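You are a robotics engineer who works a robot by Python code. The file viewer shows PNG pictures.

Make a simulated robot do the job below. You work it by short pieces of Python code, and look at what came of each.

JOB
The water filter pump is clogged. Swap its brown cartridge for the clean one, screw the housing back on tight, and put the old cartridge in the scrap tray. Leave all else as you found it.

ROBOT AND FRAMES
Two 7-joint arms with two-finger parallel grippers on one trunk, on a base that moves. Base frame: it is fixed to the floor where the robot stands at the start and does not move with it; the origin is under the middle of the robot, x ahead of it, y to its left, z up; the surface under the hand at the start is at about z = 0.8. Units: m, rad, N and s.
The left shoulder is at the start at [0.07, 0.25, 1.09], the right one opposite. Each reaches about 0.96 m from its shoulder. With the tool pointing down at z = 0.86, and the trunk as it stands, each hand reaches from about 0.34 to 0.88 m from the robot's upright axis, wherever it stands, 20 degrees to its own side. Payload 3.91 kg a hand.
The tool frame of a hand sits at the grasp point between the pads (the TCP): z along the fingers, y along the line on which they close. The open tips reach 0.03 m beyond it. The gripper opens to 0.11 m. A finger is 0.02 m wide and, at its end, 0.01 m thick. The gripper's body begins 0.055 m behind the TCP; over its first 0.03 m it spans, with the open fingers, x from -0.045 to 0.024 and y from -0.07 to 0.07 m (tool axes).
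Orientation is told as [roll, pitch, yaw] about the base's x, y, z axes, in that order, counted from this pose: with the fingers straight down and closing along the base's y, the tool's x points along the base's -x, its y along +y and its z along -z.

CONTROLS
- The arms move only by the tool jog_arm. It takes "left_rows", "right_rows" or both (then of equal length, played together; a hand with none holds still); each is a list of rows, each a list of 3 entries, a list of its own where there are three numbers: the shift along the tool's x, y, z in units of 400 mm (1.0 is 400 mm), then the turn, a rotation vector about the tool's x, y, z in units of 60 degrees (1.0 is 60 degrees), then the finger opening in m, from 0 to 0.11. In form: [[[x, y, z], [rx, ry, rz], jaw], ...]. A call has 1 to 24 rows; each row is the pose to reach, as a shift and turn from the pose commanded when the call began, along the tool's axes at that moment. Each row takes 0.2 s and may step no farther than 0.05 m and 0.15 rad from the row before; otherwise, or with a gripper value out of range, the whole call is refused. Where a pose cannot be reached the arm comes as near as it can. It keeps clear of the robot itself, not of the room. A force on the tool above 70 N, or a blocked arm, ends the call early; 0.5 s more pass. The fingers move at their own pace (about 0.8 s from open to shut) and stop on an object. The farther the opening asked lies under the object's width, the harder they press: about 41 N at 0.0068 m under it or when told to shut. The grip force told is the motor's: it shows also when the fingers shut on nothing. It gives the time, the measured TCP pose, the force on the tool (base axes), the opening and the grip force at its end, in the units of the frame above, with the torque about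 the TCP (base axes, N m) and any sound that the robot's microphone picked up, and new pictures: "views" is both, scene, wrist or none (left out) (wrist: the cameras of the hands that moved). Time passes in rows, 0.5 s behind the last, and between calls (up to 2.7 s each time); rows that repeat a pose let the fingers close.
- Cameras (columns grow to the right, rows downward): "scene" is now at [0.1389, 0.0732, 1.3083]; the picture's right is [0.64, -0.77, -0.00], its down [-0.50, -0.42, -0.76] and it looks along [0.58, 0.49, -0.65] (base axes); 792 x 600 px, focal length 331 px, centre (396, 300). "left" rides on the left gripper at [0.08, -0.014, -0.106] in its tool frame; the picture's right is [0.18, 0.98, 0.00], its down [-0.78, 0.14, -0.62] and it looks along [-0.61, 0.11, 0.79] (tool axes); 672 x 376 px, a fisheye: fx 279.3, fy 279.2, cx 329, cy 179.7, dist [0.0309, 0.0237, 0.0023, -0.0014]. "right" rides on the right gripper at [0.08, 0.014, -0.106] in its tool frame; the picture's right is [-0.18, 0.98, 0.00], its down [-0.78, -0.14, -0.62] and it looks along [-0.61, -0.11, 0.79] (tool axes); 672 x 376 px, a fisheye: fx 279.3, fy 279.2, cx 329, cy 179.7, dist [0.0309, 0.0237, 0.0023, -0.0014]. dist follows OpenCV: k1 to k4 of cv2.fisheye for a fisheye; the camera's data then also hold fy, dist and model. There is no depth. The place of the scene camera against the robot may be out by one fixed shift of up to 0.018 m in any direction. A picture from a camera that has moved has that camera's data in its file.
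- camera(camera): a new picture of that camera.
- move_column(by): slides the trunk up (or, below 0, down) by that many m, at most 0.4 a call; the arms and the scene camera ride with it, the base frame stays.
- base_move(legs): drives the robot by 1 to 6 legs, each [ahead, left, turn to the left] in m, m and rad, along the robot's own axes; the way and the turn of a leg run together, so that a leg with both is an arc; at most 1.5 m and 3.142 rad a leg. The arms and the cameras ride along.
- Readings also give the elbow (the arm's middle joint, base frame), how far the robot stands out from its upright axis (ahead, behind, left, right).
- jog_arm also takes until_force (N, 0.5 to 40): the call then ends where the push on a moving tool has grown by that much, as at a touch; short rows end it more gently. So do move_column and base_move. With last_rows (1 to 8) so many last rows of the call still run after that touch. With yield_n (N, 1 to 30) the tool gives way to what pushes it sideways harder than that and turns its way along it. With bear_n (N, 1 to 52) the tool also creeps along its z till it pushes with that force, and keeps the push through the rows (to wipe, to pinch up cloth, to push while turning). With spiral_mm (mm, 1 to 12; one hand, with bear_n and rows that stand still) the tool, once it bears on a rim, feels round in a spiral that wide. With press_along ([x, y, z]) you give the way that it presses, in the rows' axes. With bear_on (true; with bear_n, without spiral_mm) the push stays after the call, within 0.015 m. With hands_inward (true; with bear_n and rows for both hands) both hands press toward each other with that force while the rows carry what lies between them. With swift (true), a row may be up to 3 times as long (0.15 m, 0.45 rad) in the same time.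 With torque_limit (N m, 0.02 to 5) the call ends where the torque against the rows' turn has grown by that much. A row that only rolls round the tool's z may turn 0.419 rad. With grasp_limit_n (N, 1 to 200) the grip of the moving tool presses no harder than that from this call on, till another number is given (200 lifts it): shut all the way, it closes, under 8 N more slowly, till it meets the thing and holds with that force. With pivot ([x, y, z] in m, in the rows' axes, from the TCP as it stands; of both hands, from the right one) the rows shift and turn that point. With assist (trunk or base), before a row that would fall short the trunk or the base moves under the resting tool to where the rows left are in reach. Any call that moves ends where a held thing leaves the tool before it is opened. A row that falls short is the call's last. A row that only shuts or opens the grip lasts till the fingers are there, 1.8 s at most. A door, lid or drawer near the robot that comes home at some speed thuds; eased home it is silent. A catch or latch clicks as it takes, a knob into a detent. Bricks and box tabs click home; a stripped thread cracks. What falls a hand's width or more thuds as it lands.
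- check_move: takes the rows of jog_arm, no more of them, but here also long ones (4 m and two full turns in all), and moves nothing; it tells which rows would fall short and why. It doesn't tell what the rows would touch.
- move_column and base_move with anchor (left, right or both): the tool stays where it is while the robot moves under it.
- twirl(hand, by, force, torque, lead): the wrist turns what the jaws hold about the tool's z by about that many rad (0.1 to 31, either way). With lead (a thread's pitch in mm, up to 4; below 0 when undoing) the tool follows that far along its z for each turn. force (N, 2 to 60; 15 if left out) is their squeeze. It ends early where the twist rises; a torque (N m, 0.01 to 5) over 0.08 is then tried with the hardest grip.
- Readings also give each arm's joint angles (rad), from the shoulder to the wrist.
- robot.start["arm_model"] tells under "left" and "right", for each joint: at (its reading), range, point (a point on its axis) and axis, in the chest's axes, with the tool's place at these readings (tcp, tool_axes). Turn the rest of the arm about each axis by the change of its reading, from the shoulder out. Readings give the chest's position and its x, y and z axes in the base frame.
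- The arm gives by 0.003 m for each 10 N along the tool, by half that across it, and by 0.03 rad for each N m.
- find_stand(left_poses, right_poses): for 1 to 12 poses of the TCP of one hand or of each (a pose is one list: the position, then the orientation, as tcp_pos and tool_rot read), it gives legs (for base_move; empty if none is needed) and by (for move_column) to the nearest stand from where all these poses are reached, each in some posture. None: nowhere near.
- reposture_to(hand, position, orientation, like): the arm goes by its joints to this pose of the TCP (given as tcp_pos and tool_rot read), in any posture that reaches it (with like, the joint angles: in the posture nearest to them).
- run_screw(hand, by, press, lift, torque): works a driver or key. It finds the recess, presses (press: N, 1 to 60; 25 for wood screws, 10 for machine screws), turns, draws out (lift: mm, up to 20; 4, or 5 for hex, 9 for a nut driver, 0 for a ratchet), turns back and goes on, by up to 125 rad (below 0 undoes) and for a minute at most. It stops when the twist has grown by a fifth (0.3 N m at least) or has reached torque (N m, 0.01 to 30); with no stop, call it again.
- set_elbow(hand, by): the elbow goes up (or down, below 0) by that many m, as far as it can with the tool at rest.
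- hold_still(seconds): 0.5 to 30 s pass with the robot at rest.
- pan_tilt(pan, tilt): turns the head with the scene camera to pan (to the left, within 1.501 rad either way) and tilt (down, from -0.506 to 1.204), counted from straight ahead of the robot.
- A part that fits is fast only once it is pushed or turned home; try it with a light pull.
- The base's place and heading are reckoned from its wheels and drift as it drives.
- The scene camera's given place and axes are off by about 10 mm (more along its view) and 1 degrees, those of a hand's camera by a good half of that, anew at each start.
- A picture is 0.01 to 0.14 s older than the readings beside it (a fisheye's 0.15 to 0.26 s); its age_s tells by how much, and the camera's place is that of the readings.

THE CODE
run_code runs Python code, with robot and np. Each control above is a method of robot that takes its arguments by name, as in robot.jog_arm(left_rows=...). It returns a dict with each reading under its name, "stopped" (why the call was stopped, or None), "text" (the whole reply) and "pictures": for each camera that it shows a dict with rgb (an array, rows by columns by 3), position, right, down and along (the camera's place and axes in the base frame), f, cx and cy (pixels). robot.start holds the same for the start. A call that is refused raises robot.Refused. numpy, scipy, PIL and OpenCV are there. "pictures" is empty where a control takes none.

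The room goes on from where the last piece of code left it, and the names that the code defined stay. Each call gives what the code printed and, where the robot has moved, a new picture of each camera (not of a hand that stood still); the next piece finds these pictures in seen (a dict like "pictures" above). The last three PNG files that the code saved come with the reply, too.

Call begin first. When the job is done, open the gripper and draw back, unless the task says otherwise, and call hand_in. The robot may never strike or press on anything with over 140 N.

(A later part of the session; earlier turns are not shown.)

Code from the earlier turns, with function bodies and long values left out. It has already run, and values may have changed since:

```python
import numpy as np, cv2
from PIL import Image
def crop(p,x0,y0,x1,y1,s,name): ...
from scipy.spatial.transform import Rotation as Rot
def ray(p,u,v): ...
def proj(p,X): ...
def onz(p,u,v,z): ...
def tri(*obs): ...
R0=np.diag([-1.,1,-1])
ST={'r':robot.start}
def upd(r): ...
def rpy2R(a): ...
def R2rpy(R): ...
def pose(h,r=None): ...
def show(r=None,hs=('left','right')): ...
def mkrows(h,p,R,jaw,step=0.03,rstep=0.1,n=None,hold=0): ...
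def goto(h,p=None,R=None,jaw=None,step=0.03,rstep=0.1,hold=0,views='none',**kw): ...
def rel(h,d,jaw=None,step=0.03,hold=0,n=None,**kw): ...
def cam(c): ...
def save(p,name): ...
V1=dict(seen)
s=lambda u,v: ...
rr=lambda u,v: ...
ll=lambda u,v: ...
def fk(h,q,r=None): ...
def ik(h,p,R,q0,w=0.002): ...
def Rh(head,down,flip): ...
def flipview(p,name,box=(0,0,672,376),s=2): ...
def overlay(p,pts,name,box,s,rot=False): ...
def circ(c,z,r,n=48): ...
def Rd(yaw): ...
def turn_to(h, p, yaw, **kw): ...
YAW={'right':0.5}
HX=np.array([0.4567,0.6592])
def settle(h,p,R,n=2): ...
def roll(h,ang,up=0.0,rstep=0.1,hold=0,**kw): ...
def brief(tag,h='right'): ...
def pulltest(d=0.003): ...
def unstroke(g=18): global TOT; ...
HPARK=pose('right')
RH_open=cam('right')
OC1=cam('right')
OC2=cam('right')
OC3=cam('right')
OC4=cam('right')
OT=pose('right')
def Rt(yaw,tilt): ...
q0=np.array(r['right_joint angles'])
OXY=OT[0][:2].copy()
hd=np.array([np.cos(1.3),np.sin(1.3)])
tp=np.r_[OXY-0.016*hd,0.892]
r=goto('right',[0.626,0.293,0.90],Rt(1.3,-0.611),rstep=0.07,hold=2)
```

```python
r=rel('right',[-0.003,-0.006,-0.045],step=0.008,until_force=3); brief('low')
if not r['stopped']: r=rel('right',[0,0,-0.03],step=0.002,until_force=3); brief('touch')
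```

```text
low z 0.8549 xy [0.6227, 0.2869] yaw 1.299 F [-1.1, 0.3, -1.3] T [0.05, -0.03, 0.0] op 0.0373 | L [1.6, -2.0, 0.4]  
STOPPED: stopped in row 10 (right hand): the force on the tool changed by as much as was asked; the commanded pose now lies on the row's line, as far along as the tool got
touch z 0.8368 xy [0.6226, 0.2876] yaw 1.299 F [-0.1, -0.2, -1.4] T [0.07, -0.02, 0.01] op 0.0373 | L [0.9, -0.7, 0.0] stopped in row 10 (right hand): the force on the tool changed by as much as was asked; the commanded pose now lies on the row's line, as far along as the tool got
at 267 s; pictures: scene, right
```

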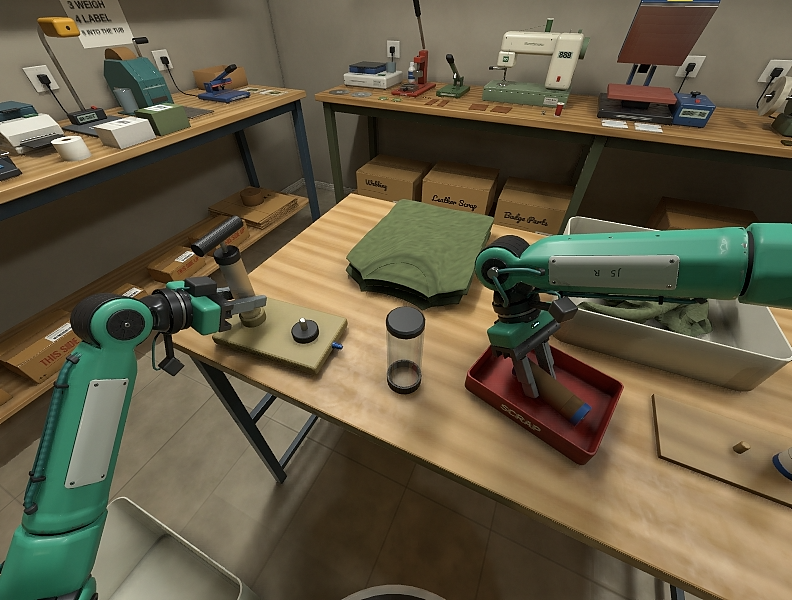

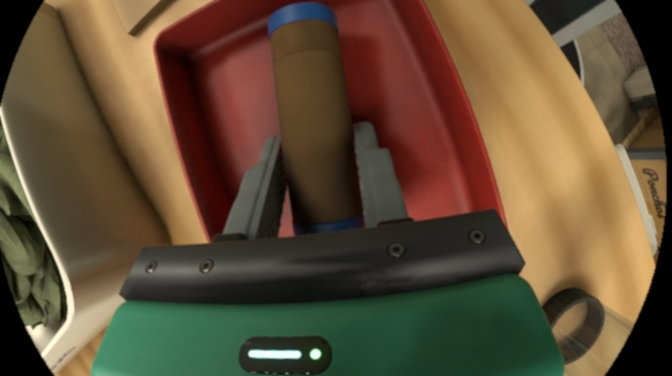

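```python
rel('right',[0,0,0],jaw=0.055,n=1,hold=3); brief('open')
r=rel('right',[0,0,0.08],step=0.015)
r=goto('right',[0.62,0.26,1.03],Rd(0.5),jaw=0.07,step=0.025)
CX=np.array([0.708,-0.065])
r=goto('right',np.r_[CX,1.03],Rd(0.0),step=0.025,hold=3); brief('over'); print(r['right_joint angles'],r['right_elbow'])
NC0=cam('right')
r=upd(robot.pan_tilt(pan=-0.45,tilt=0.75))
overlay(NC0,[(circ(CX,0.92,0.019),(255,0,0))],'a.png',(240,0,420,180),4)
```

```text
open z 0.8370 xy [0.6224, 0.2878] yaw 1.299 F [0.8, -0.8, 0.2] T [0.04, -0.03, 0.02] op 0.055 | L [1.2, -2.0, 0.3]  
over z 1.0291 xy [0.7091, -0.065] yaw 0.002 F [-0.6, -0.3, -0.8] T [-0.03, 0.01, 0.02] op 0.0702 | L [-0.8, 1.6, -0.6]  
[2.189, 1.538, -1.833, 1.977, -1.405, 1.887, -2.175] [0.4915, -0.3424, 1.0996]
at 278 s; pictures: scene, right, a.png
```

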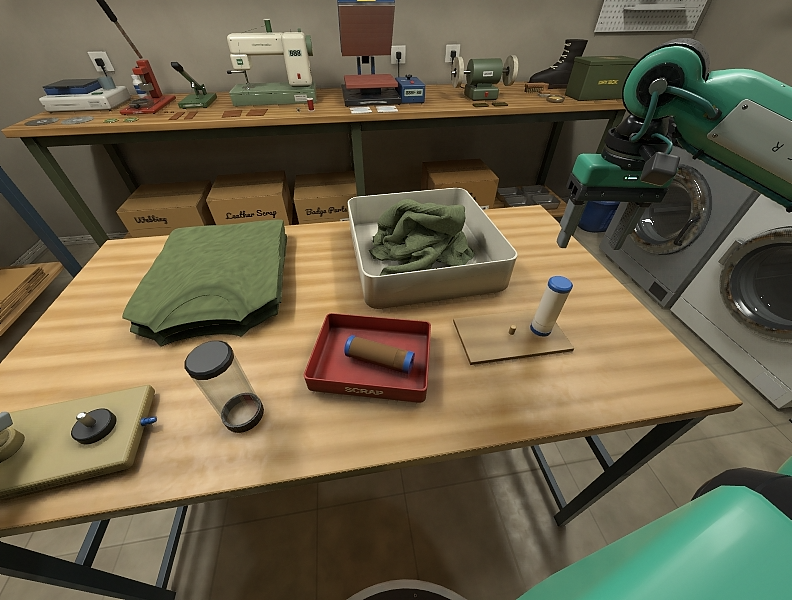

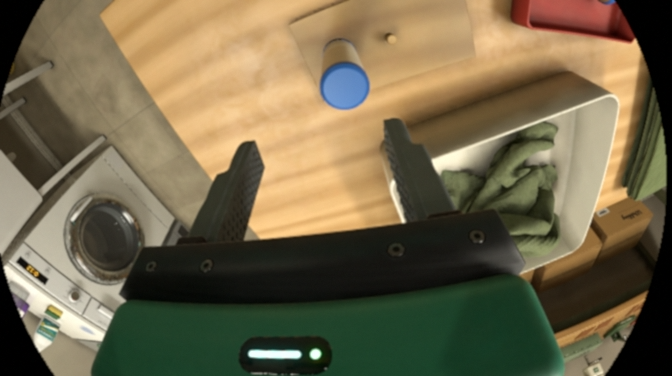

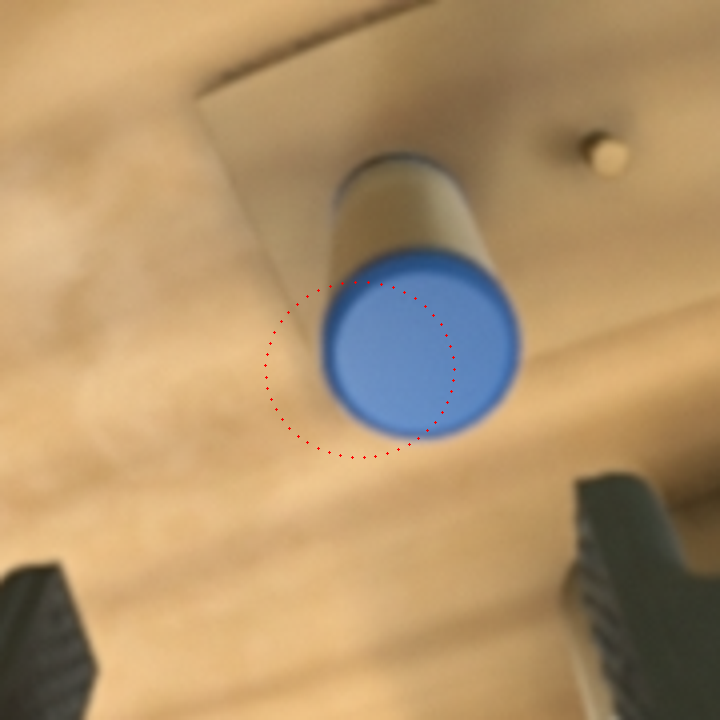

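```python
from scipy import ndimage as ndi
def bluetop(p,box=(260,20,400,170),s=4):
    im=np.array(Image.fromarray(p['rgb']).crop(box).resize(((box[2]-box[0])*s,(box[3]-box[1])*s),Image.BICUBIC)).astype(float)
    m=(im[...,2]-im[...,0])>10
    lab,n=ndi.label(m); k=1+np.argmax(ndi.sum(m,lab,range(1,n+1))); m=ndi.binary_fill_holes(lab==k)
    c=max(cv2.findContours(m.astype(np.uint8),cv2.RETR_EXTERNAL,cv2.CHAIN_APPROX_NONE)[0],key=len)[:,0]
    return (c+0.5)/s+np.array(box[:2])
def circfit(p,c,z):
    X=np.array([onz(p,u,v,z)[:2] for u,v in c[::6]])
    A=np.c_[2*X,np.ones(len(X))]; b=(X**2).sum(1); s=np.linalg.lstsq(A,b,rcond=None)[0]
    return s[:2],np.sqrt(s[2]+s[0]**2+s[1]**2)
print('old ref',circfit(OC1,bluetop(OC1),0.951),HX)
c0,rad=circfit(NC0,bluetop(NC0),0.92); print(c0,rad)
CX=c0+np.array([0,0.0048])
YAW['right']=0.0
r=turn_to('right',np.r_[CX,1.0],0.0,hold=3); NC1=cam('right'); brief('')
r=turn_to('right',np.r_[CX,1.0],-3.14,hold=3); NC2=cam('right'); brief('')
for z in (0.91,0.92,0.93):
    a=circfit(NC1,bluetop(NC1),z); b=circfit(NC2,bluetop(NC2),z); print(z,a,b,(a[0]+b[0])/2)
```

```text
old ref (array([0.4587, 0.6553]), np.float64(0.020253249922936367)) [0.4567 0.6592]
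[ 0.705 -0.052] 0.019961597727494486
 z 0.9998 xy [0.7064, -0.0465] yaw 0.002 F [0.0, -1.0, 1.3] T [-0.01, 0.01, 0.01] op 0.0702 | L [0.0, 1.7, -0.5]  
 z 1.0001 xy [0.7044, -0.0476] yaw 3.141 F [0.9, -0.8, -0.3] T [-0.01, -0.01, -0.01] op 0.0702 | L [-1.1, 2.1, -0.8]  
0.91 (array([ 0.7079, -0.0532]), np.float64(0.020998272430882384)) (array([ 0.701 , -0.0411]), np.float64(0.021370557437418364)) [ 0.7044 -0.0471]
0.92 (array([ 0.7037, -0.0521]), np.float64(0.01992693200074331)) (array([ 0.7052, -0.0422]), np.float64(0.02028244351492146)) [ 0.7044 -0.0472]
0.93 (array([ 0.6994, -0.0511]), np.float64(0.018855591570600804)) (array([ 0.7094, -0.0434]), np.float64(0.019194329592452028)) [ 0.7044 -0.0472]
at 286 s; pictures: scene, right
```

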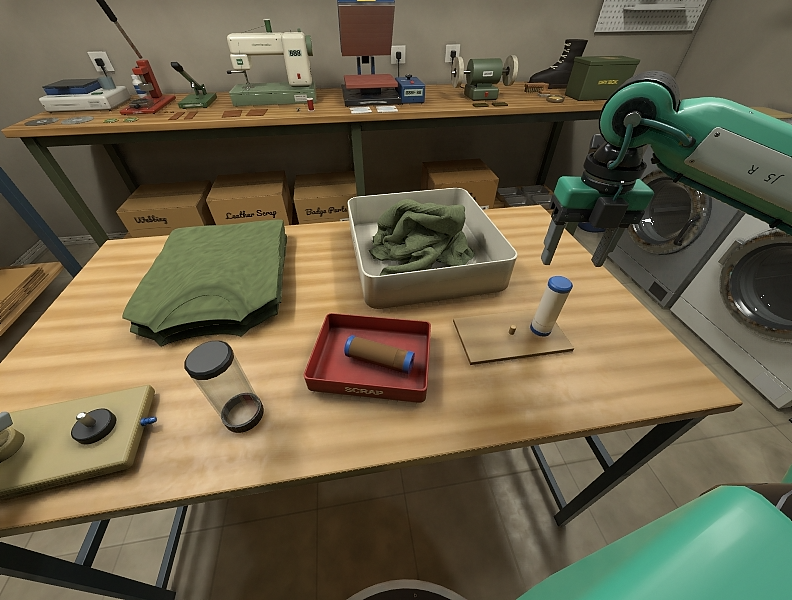

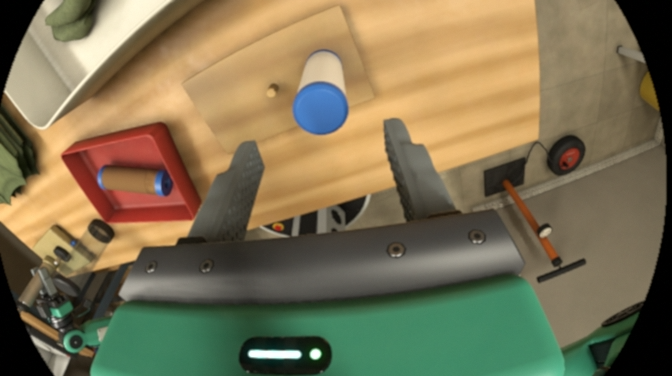

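```python
CX=np.array([0.7044,-0.0472])
r=turn_to('right',np.r_[CX,1.0],0.0,hold=1)
r=goto('right',np.r_[CX,0.955],Rd(0.0),step=0.015,jaw=0.065,hold=2); brief('')
r=goto('right',np.r_[CX,0.914],Rd(0.0),step=0.01,hold=4); brief('at'); show(hs=['right'])
NC3=cam('right')
a=np.array(Image.fromarray(OC2['rgb']).crop((240,40,400,240)).resize((640,800),Image.BICUBIC)); b=np.array(Image.fromarray(NC3['rgb']).crop((240,40,400,240)).resize((640,800),Image.BICUBIC))
Image.fromarray(np.hstack([a,b])).save('a.png')
```

```text
z 0.9531 xy [0.703, -0.0473] yaw 0.0 F [0.4, 0.0, -0.4] T [0.02, -0.01, -0.01] op 0.0653 | L [-0.8, 1.8, 0.8]  
at z 0.9152 xy [0.7056, -0.048] yaw 0.001 F [0.4, -0.8, 0.1] T [-0.04, -0.02, 0.02] op 0.0653 | L [-0.8, 1.9, -0.4]  
right pos [0.7056, -0.048, 0.9152] rot [-0.004, -0.003, 0.001] F [0.4, -0.8, 0.1] T [-0.04, -0.02, 0.02] open 0.0653 gf 0.1
at 295 s; pictures: scene, right, a.png
```

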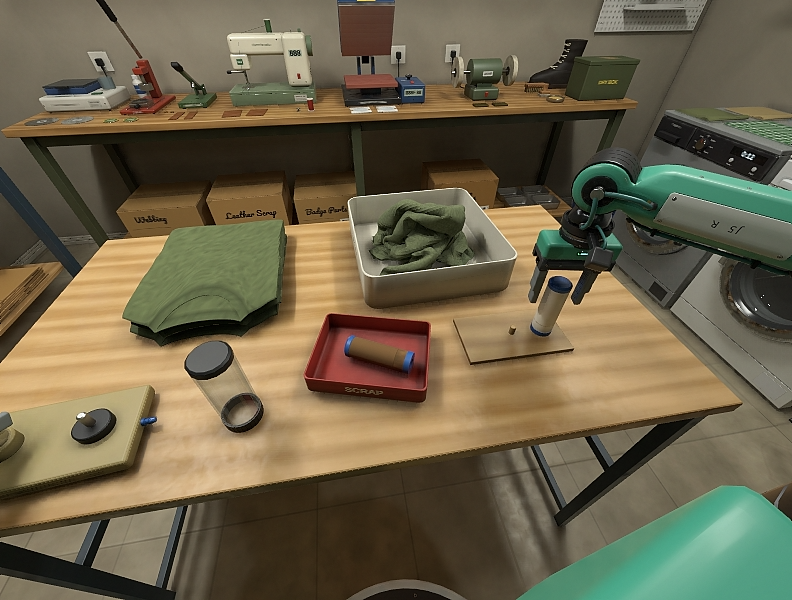

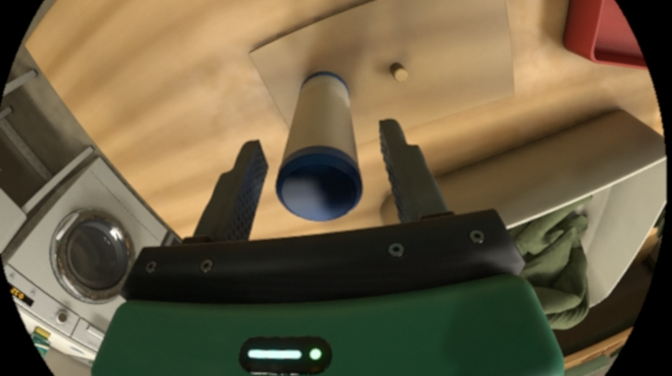

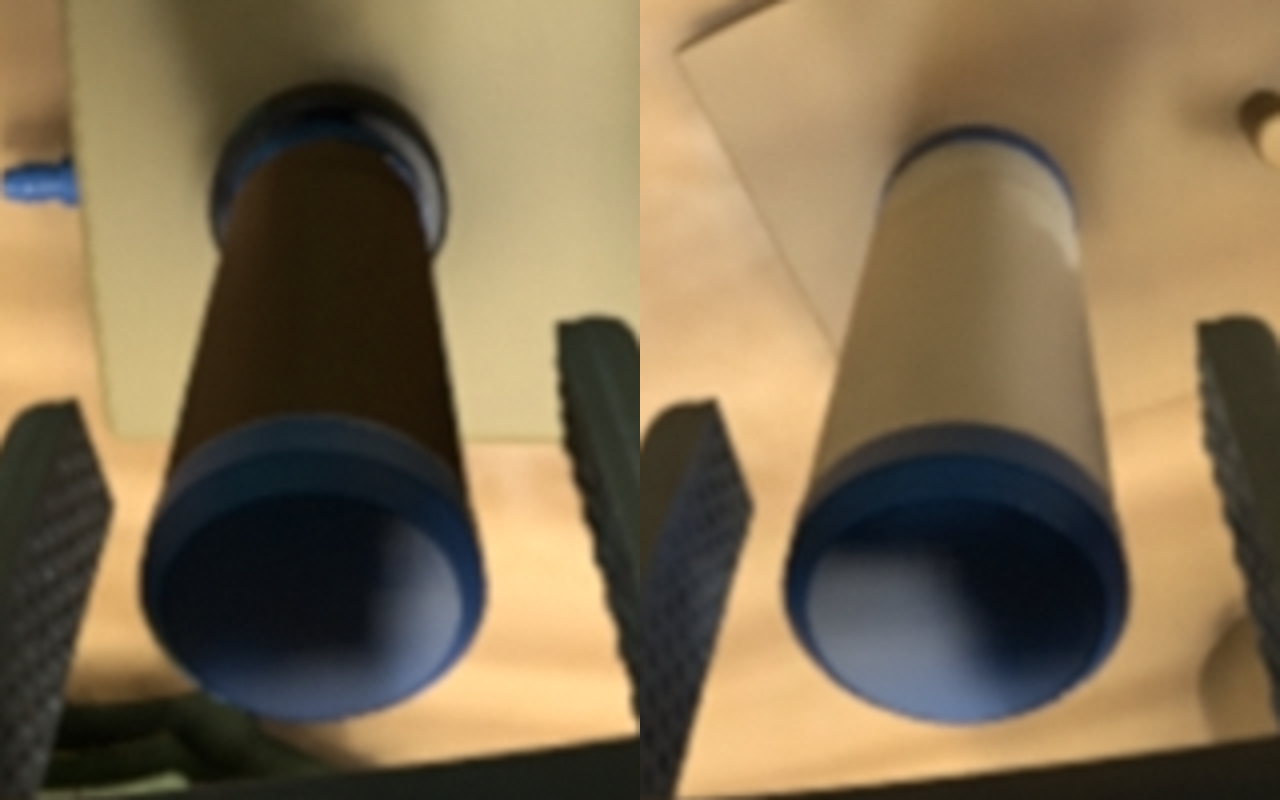

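```python
r=rel('right',[0,0,0],jaw=0.0,n=1,hold=10); brief('grip'); show(hs=['right']); NGP=pose('right')
r=rel('right',[0,0,0.04],step=0.004,until_force=6,hold=2); brief('up')
NC4=cam('right')
a=np.array(Image.fromarray(OC3['rgb']).crop((240,40,400,240)).resize((640,800),Image.BICUBIC)); b=np.array(Image.fromarray(NC4['rgb']).crop((240,40,400,240)).resize((640,800),Image.BICUBIC))
Image.fromarray(np.hstack([a,b])).save('a.png')
```

```text
grip z 0.9153 xy [0.7059, -0.0477] yaw 0.001 F [-0.6, 0.3, 0.3] T [0.0, -0.01, 0.01] op 0.0378 | L [-0.9, 0.7, 0.5]  
right pos [0.7059, -0.0477, 0.9153] rot [-0.004, -0.001, 0.001] F [-0.6, 0.3, 0.3] T [0.0, -0.01, 0.01] open 0.0378 gf 26.7
up z 0.9557 xy [0.7058, -0.0477] yaw -0.001 F [0.0, 0.8, -1.7] T [0.03, -0.05, -0.02] op 0.0378 | L [-1.5, 2.2, -0.3]
at 301 s; pictures: scene, right, a.png
```

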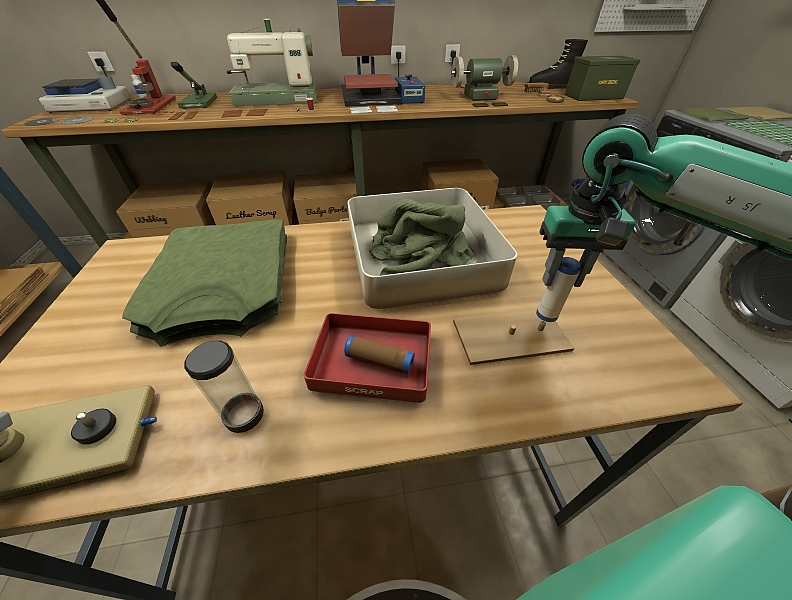

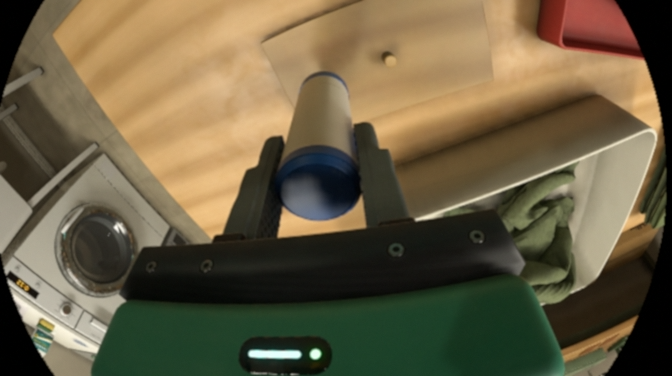

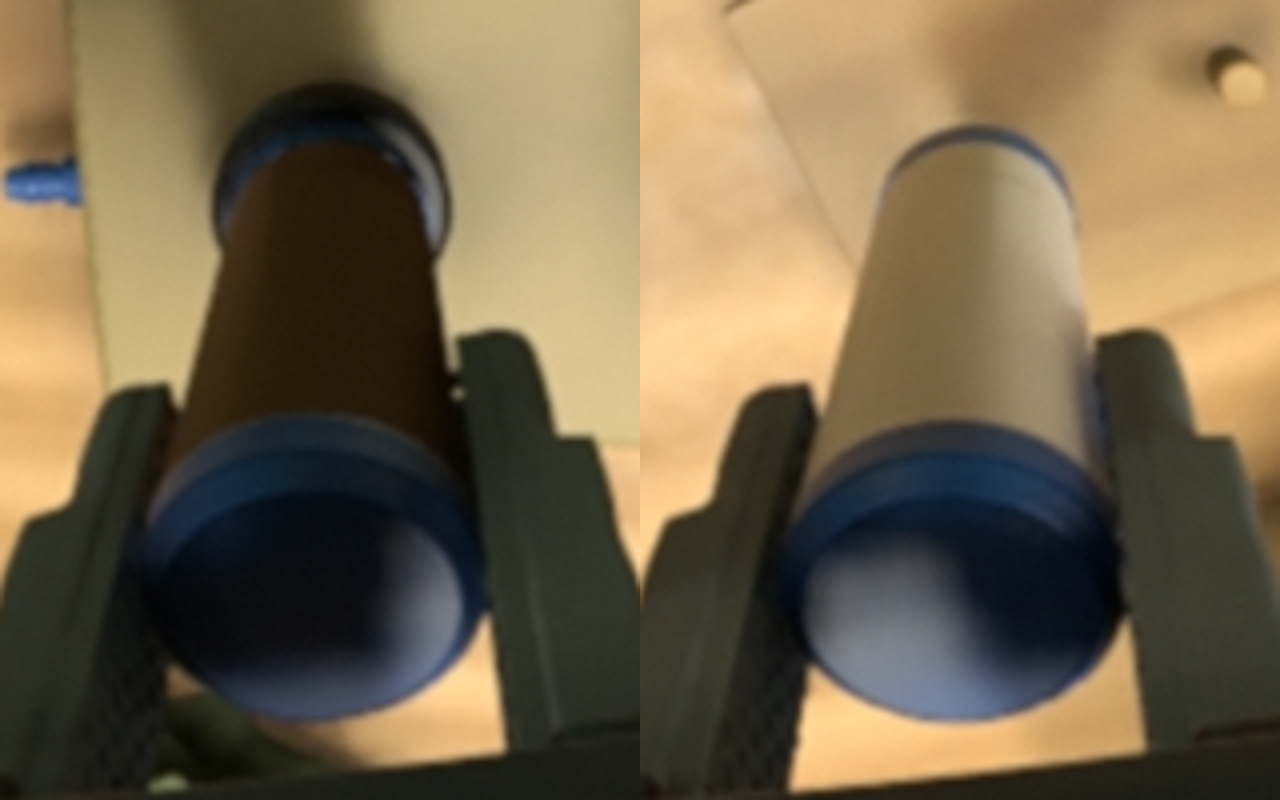

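```python
r=goto('right',[0.68,-0.02,1.09],Rd(0.0),step=0.02); brief('')
r=upd(robot.pan_tilt(pan=0.15,tilt=0.75))
r=goto('right',[0.55,0.35,1.11],Rd(0.5),step=0.025); brief('')
SP=np.array([0.4571,0.6594])
r=goto('right',np.r_[SP,1.10],Rd(0.5),step=0.025,hold=1); brief('')
r=goto('right',np.r_[SP,1.01],Rd(0.5),step=0.015,hold=2); brief('')
r=goto('right',np.r_[SP,0.977],Rd(0.5),step=0.005,hold=4,until_force=4); show()
L10=cam('left'); flipview(L10,'a.png',(60,0,300,220),4)
```

```text
z 1.0880 xy [0.6786, -0.0194] yaw -0.001 F [0.3, 0.5, -1.6] T [-0.03, -0.01, 0.02] op 0.0378 | L [-1.8, 0.7, 0.5]  
 z 1.1098 xy [0.5479, 0.3513] yaw 0.496 F [0.8, -0.4, -1.6] T [0.03, 0.04, 0.01] op 0.0378 | L [0.4, -0.8, -0.3]  
 z 1.0999 xy [0.4596, 0.6556] yaw 0.501 F [0.1, 0.8, -1.6] T [-0.03, 0.0, 0.01] op 0.0378 | L [2.7, -3.0, 0.4]  
 z 1.0111 xy [0.4543, 0.6602] yaw 0.501 F [0.9, 0.2, -1.8] T [0.0, -0.01, 0.01] op 0.0378 | L [2.5, -3.9, 2.1]  
left pos [0.4167, 0.7675, 0.883] rot [-0.005, -1.102, 0.047] F [2.7, -3.8, 1.6] T [0.04, -0.02, 0.41] open 0.0357 gf 39.7
right pos [0.4576, 0.659, 0.9758] rot [-0.003, 0.008, 0.502] F [0.3, -0.1, -1.6] T [0.04, -0.04, 0.0] open 0.0378 gf 26.8
at 316 s; pictures: scene, right, a.png
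```

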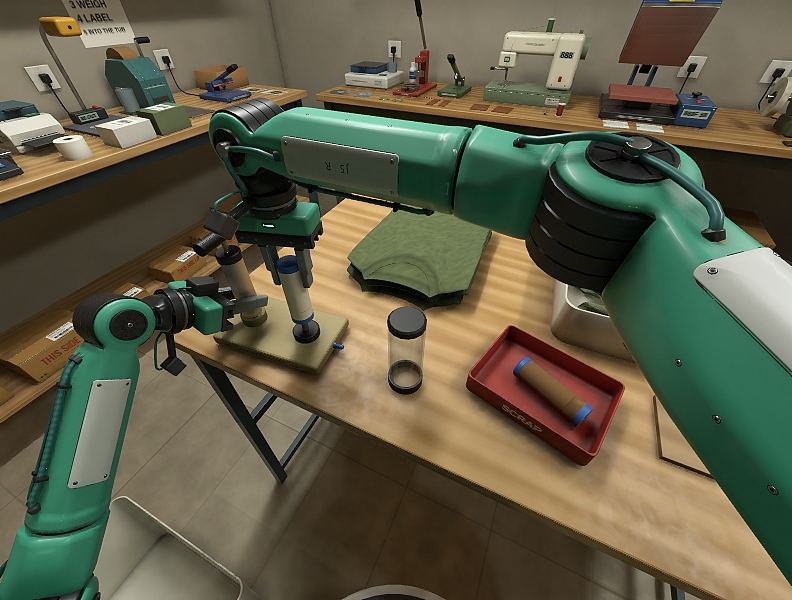

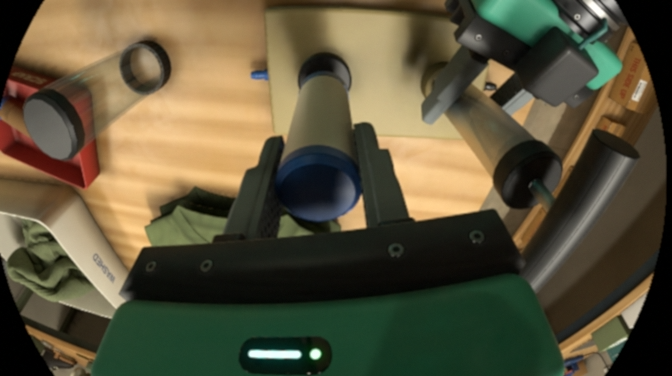

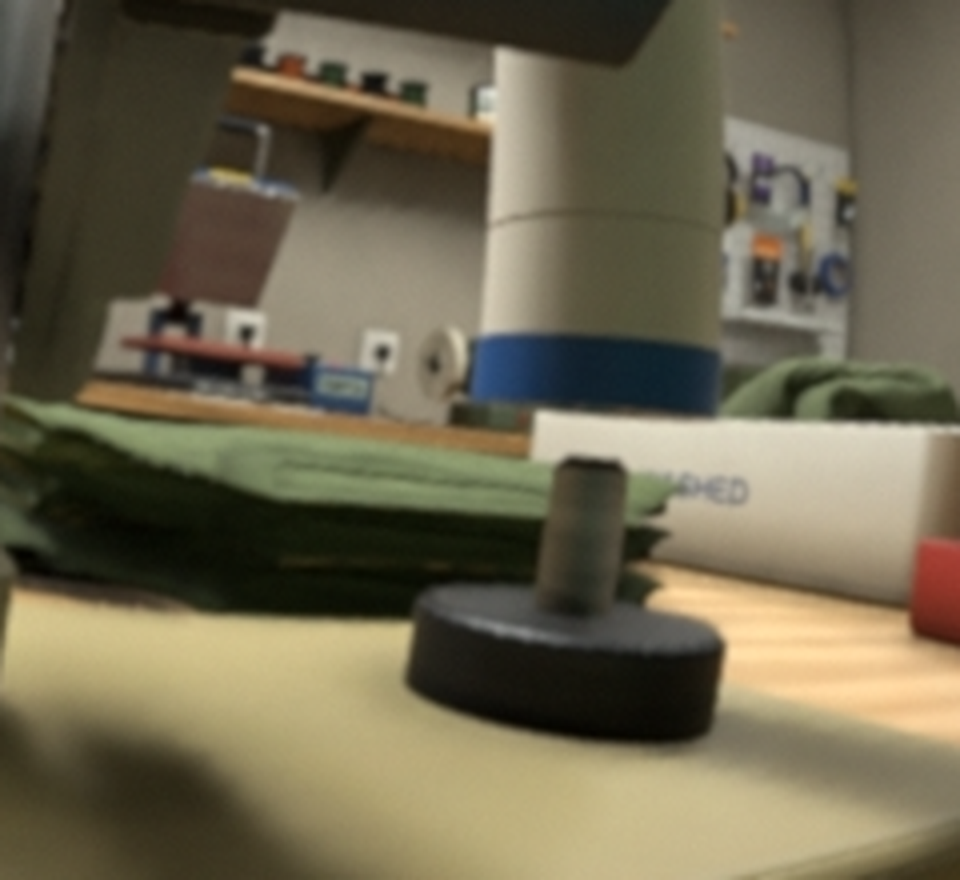

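```python
print(ST['r']['robot x, y, heading'],ST['r']['chest position'],ST['r']['left_joint angles'])
NC5=cam('right'); S10=cam('scene')
def plane(p,z,x0,x1,y0,y1,res=0.0005):
    xs=np.arange(x0,x1,res); ys=np.arange(y1,y0,-res); X,Y=np.meshgrid(xs,ys)
    uv=proj(p,np.c_[X.ravel(),Y.ravel(),np.full(X.size,z)]).astype(np.float32)-0.5
    return cv2.remap(p['rgb'],uv[:,0].reshape(X.shape),uv[:,1].reshape(X.shape),cv2.INTER_CUBIC)
A=plane(OC4,0.822,0.38,0.56,0.56,0.76,0.0003); B=plane(NC5,0.822,0.38,0.56,0.56,0.76,0.0003)
for im in (A,B):
    im[::33,:]=im[::33,:]//2; im[:,::33]=im[:,::33]//2
Image.fromarray(np.hstack([A,B])).save('a.png')
a=np.array(Image.fromarray(V1['scene']['rgb']).crop((160,290,360,390)).resize((1000,500),Image.BICUBIC)); b=np.array(Image.fromarray(S10['rgb']).crop((160,290,360,390)).resize((1000,500),Image.BICUBIC))
Image.fromarray(np.vstack([a,b])).save('b.png')
```

```text
[0.094, 0.1802, 0.502] [0.094, 0.1809, 1.0868] [0.101, 0.492, 0.276, 2.135, 0.97, -1.239, -0.311]
at 316 s; pictures: a.png, b.png
```

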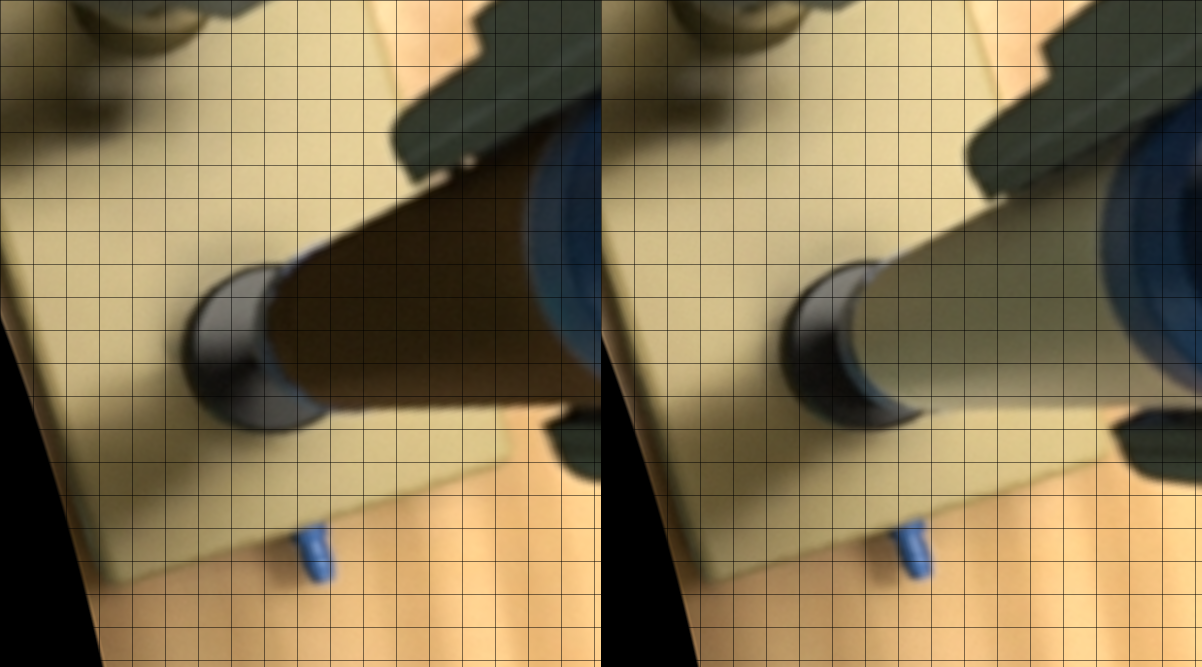

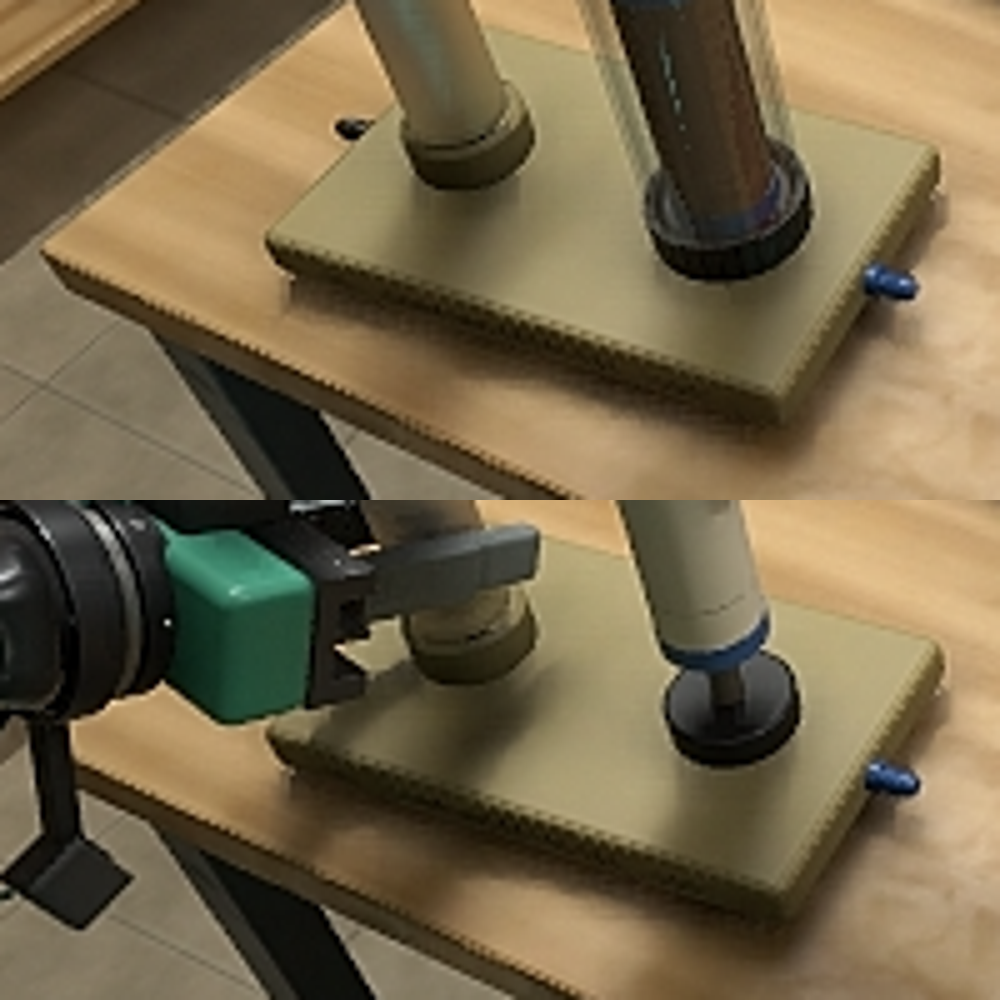

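```python
r=rel('right',[0.0002,0.0004,-0.036],step=0.0015,until_force=3); brief('down'); show(hs=['right'])
L11=cam('left'); flipview(L11,'a.png',(60,0,300,220),4)
```

```text
Traceback (most recent call last):
  File "code50", line 2, in <module>
    r=rel('right',[0.0002,0.0004,-0.036],step=0.0015,until_force=3); brief('down'); show(hs=['right'])
  File "code3", line 46, in rel
    r=upd(robot.jog_arm(**kw))
          ~~~~~~~~~~~~~^^^^^^
Refused: the rows must be a list of 1 to 24 entries
at 316 s; pictures: none, as the robot has not moved
```

```python
r=rel('right',[0.0002,0.0004,-0.036],step=0.002,until_force=3); brief('down'); show(hs=['right'])
L11=cam('left'); flipview(L11,'a.png',(60,0,300,220),4)
```

```text
STOPPED: stopped in row 7 (right hand): the force on the tool changed by as much as was asked; the commanded pose now lies on the row's line, as far along as the tool got
down z 0.9667 xy [0.458, 0.6601] yaw 0.502 F [-0.5, 0.7, -2.3] T [0.03, 0.05, 0.01] op 0.0378 | L [-0.4, -0.6, 1.6] stopped in row 7 (right hand): the force on the tool changed by as much as was asked; the commanded pose now lies on the row's line, as far along as the tool got 
right pos [0.458, 0.6601, 0.9667] rot [-0.003, 0.008, 0.502] F [-0.5, 0.7, -2.3] T [0.03, 0.05, 0.01] open 0.0378 gf 26.7
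STOPPED stopped in row 7 (right hand): the force on the tool changed by as much as was asked; the commanded pose now lies on the row's line, as far along as the tool got
at 317 s; pictures: scene, right, a.png
```

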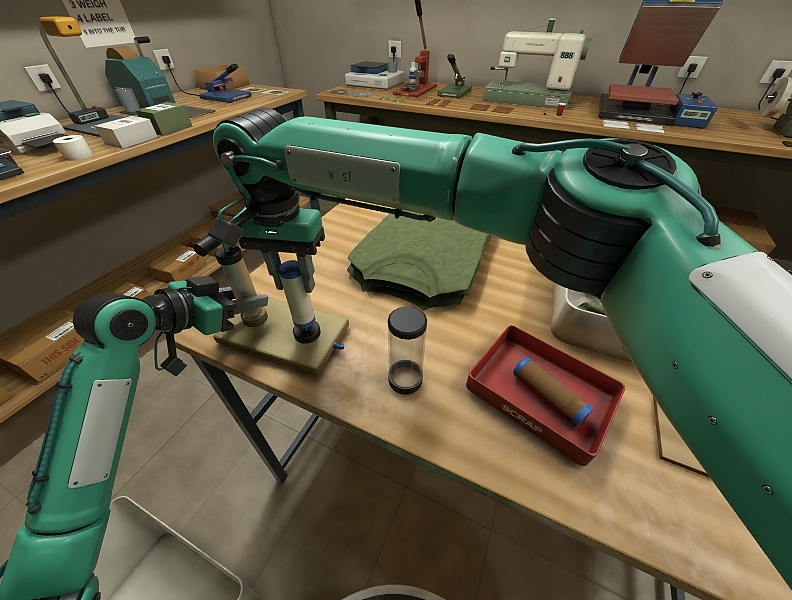

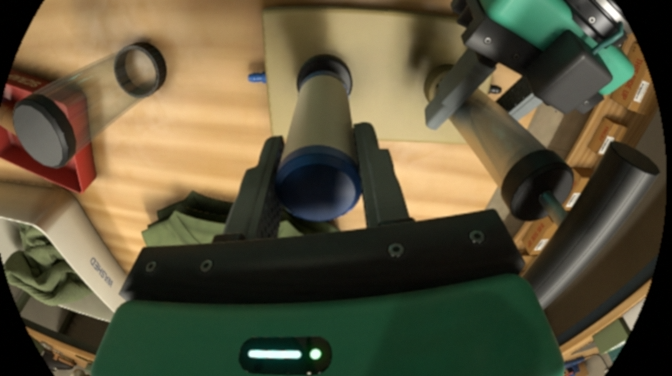

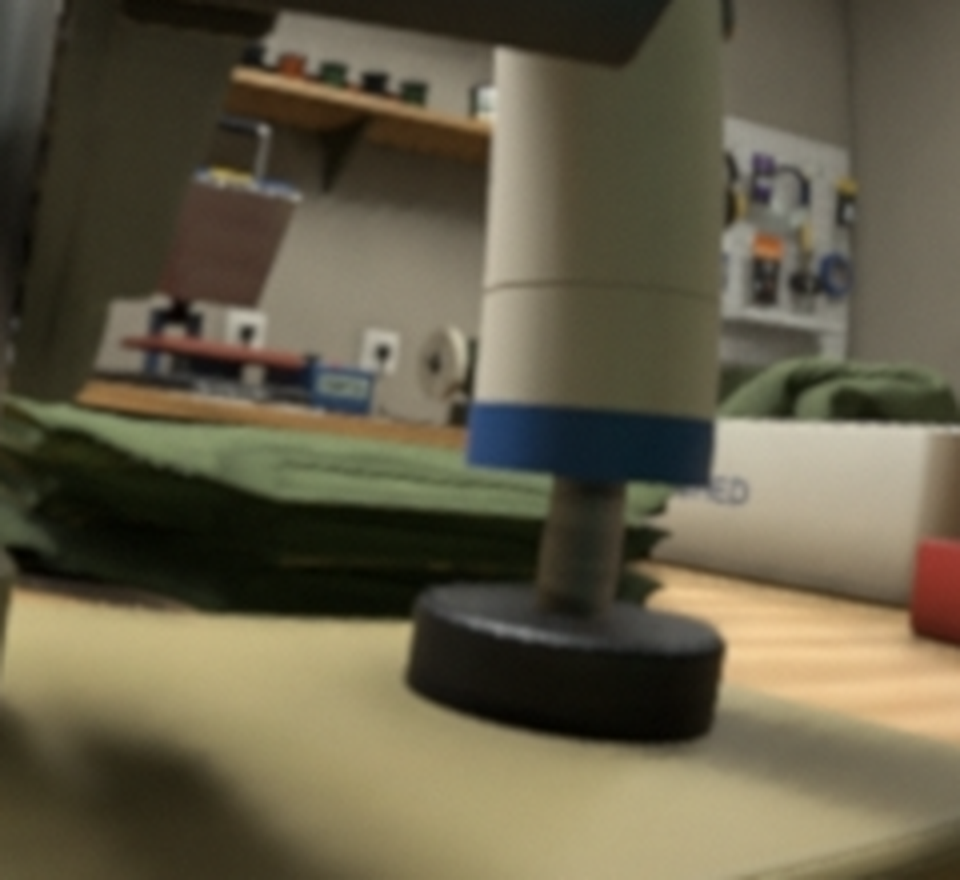

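```python
r=goto('right',pose('right')[0]+np.array([0.0,-0.0003,0.0]),Rd(0.5),hold=3); show(hs=['right'])
r=rel('right',[0,0,-0.027],step=0.0015,until_force=6); brief('down'); show(hs=['right'])
L11=cam('left'); flipview(L11,'a.png',(60,0,300,220),4)
```

```text
right pos [0.4579, 0.6597, 0.967] rot [0.006, 0.001, 0.501] F [-1.0, -0.2, -1.5] T [-0.03, 0.0, -0.02] open 0.0378 gf 26.9
STOPPED: stopped in row 18 (right hand): the force on the tool changed by as much as was asked; the commanded pose now lies on the row's line, as far along as the tool got
down z 0.9459 xy [0.4579, 0.6576] yaw 0.493 F [0.1, 0.2, 0.2] T [-0.07, -0.01, 0.02] op 0.0378 | L [-0.5, 1.7, 1.5] stopped in row 18 (right hand): the force on the tool changed by as much as was asked; the commanded pose now lies on the row's line, as far along as the tool got 
right pos [0.4579, 0.6576, 0.9459] rot [0.007, -0.003, 0.493] F [0.1, 0.2, 0.2] T [-0.07, -0.01, 0.02] open 0.0378 gf 27.1
STOPPED stopped in row 18 (right hand): the force on the tool changed by as much as was asked; the commanded pose now lies on the row's line, as far along as the tool got
at 322 s; pictures: scene, right, a.png
```

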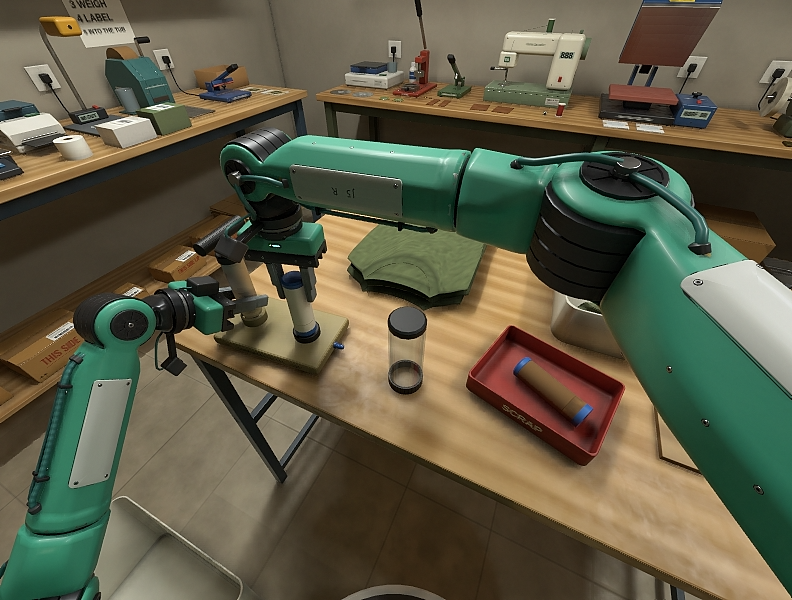

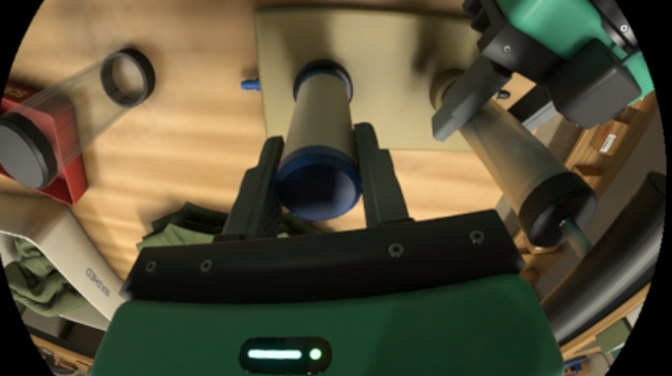

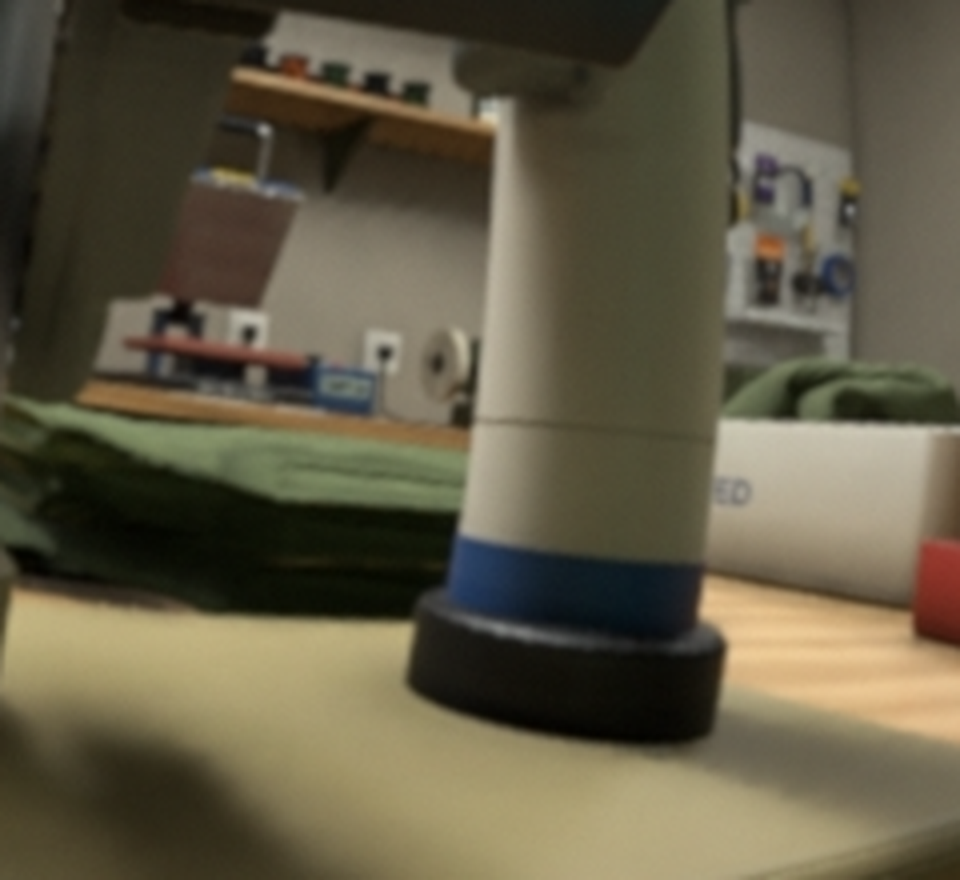

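```python
r=rel('right',[0,0,-0.004],n=4,hold=3); brief('press')
r=rel('right',[0,0,0.004],n=2,hold=1); brief('ease')
rel('right',[0,0,0],jaw=0.078,n=1,hold=3); brief('open')
r=rel('right',[0,0,0.085],step=0.015,hold=3); brief('up')
NC6=cam('right'); print('clean top on pump',circfit(NC6,bluetop(NC6),0.951),' old was',circfit(OC1,bluetop(OC1),0.951))
L12=cam('left'); flipview(L12,'a.png',(60,0,300,220),4)
r=goto('right',np.r_[HPARK[0][:2],1.028],Rd(0.5),step=0.025,jaw=0.08,hold=3); brief('over')
r=goto('right',np.r_[HPARK[0][:2],0.98],Rd(0.5),step=0.012,hold=2); brief('')
r=goto('right',np.r_[HPARK[0][:2],0.9394],Rd(0.5),step=0.008,hold=4); show(hs=['right'])
H2=cam('right')
a=np.array(Image.fromarray(RH_open['rgb']).crop((240,40,400,240)).resize((640,800),Image.BICUBIC)); b=np.array(Image.fromarray(H2['rgb']).crop((240,40,400,240)).resize((640,800),Image.BICUBIC))
Image.fromarray(np.hstack([a,b])).save('b.png')
```

```text
press z 0.9459 xy [0.4577, 0.6575] yaw 0.492 F [-1.6, 0.0, 10.2] T [-0.07, -0.06, -0.01] op 0.0378 | L [0.5, 0.6, -0.1]  
ease z 0.9460 xy [0.4582, 0.6578] yaw 0.495 F [-1.2, -1.7, 0.6] T [-0.11, 0.06, 0.03] op 0.0378 | L [0.6, 0.4, 0.2]  
open z 0.9461 xy [0.4595, 0.6597] yaw 0.494 F [0.0, -0.1, -0.4] T [0.03, 0.07, 0.01] op 0.0777 | L [-0.1, 0.5, 0.2]  
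up z 1.0317 xy [0.459, 0.6595] yaw 0.494 F [0.9, 0.1, 0.1] T [-0.02, -0.02, 0.02] op 0.0777 | L [0.6, 0.4, 1.7]  
clean top on pump (array([0.4586, 0.6543]), np.float64(0.02000524466555026))  old was (array([0.4587, 0.6553]), np.float64(0.020253249922936367))
over z 1.0261 xy [0.4994, 0.4637] yaw 0.503 F [-0.9, 0.4, 0.0] T [0.0, 0.01, -0.03] op 0.0798 | L [-0.1, -0.2, 1.1]  
 z 0.9825 xy [0.5045, 0.4648] yaw 0.504 F [-0.1, -0.4, -0.8] T [0.02, 0.01, 0.01] op 0.0798 | L [0.1, 1.1, 2.1]  
right pos [0.5021, 0.4637, 0.9384] rot [0.004, 0.001, 0.495] F [0.3, -1.6, 0.1] T [0.0, -0.01, -0.02] open 0.0798 gf 0.1
at 334 s; pictures: scene, right, a.png, b.png
```

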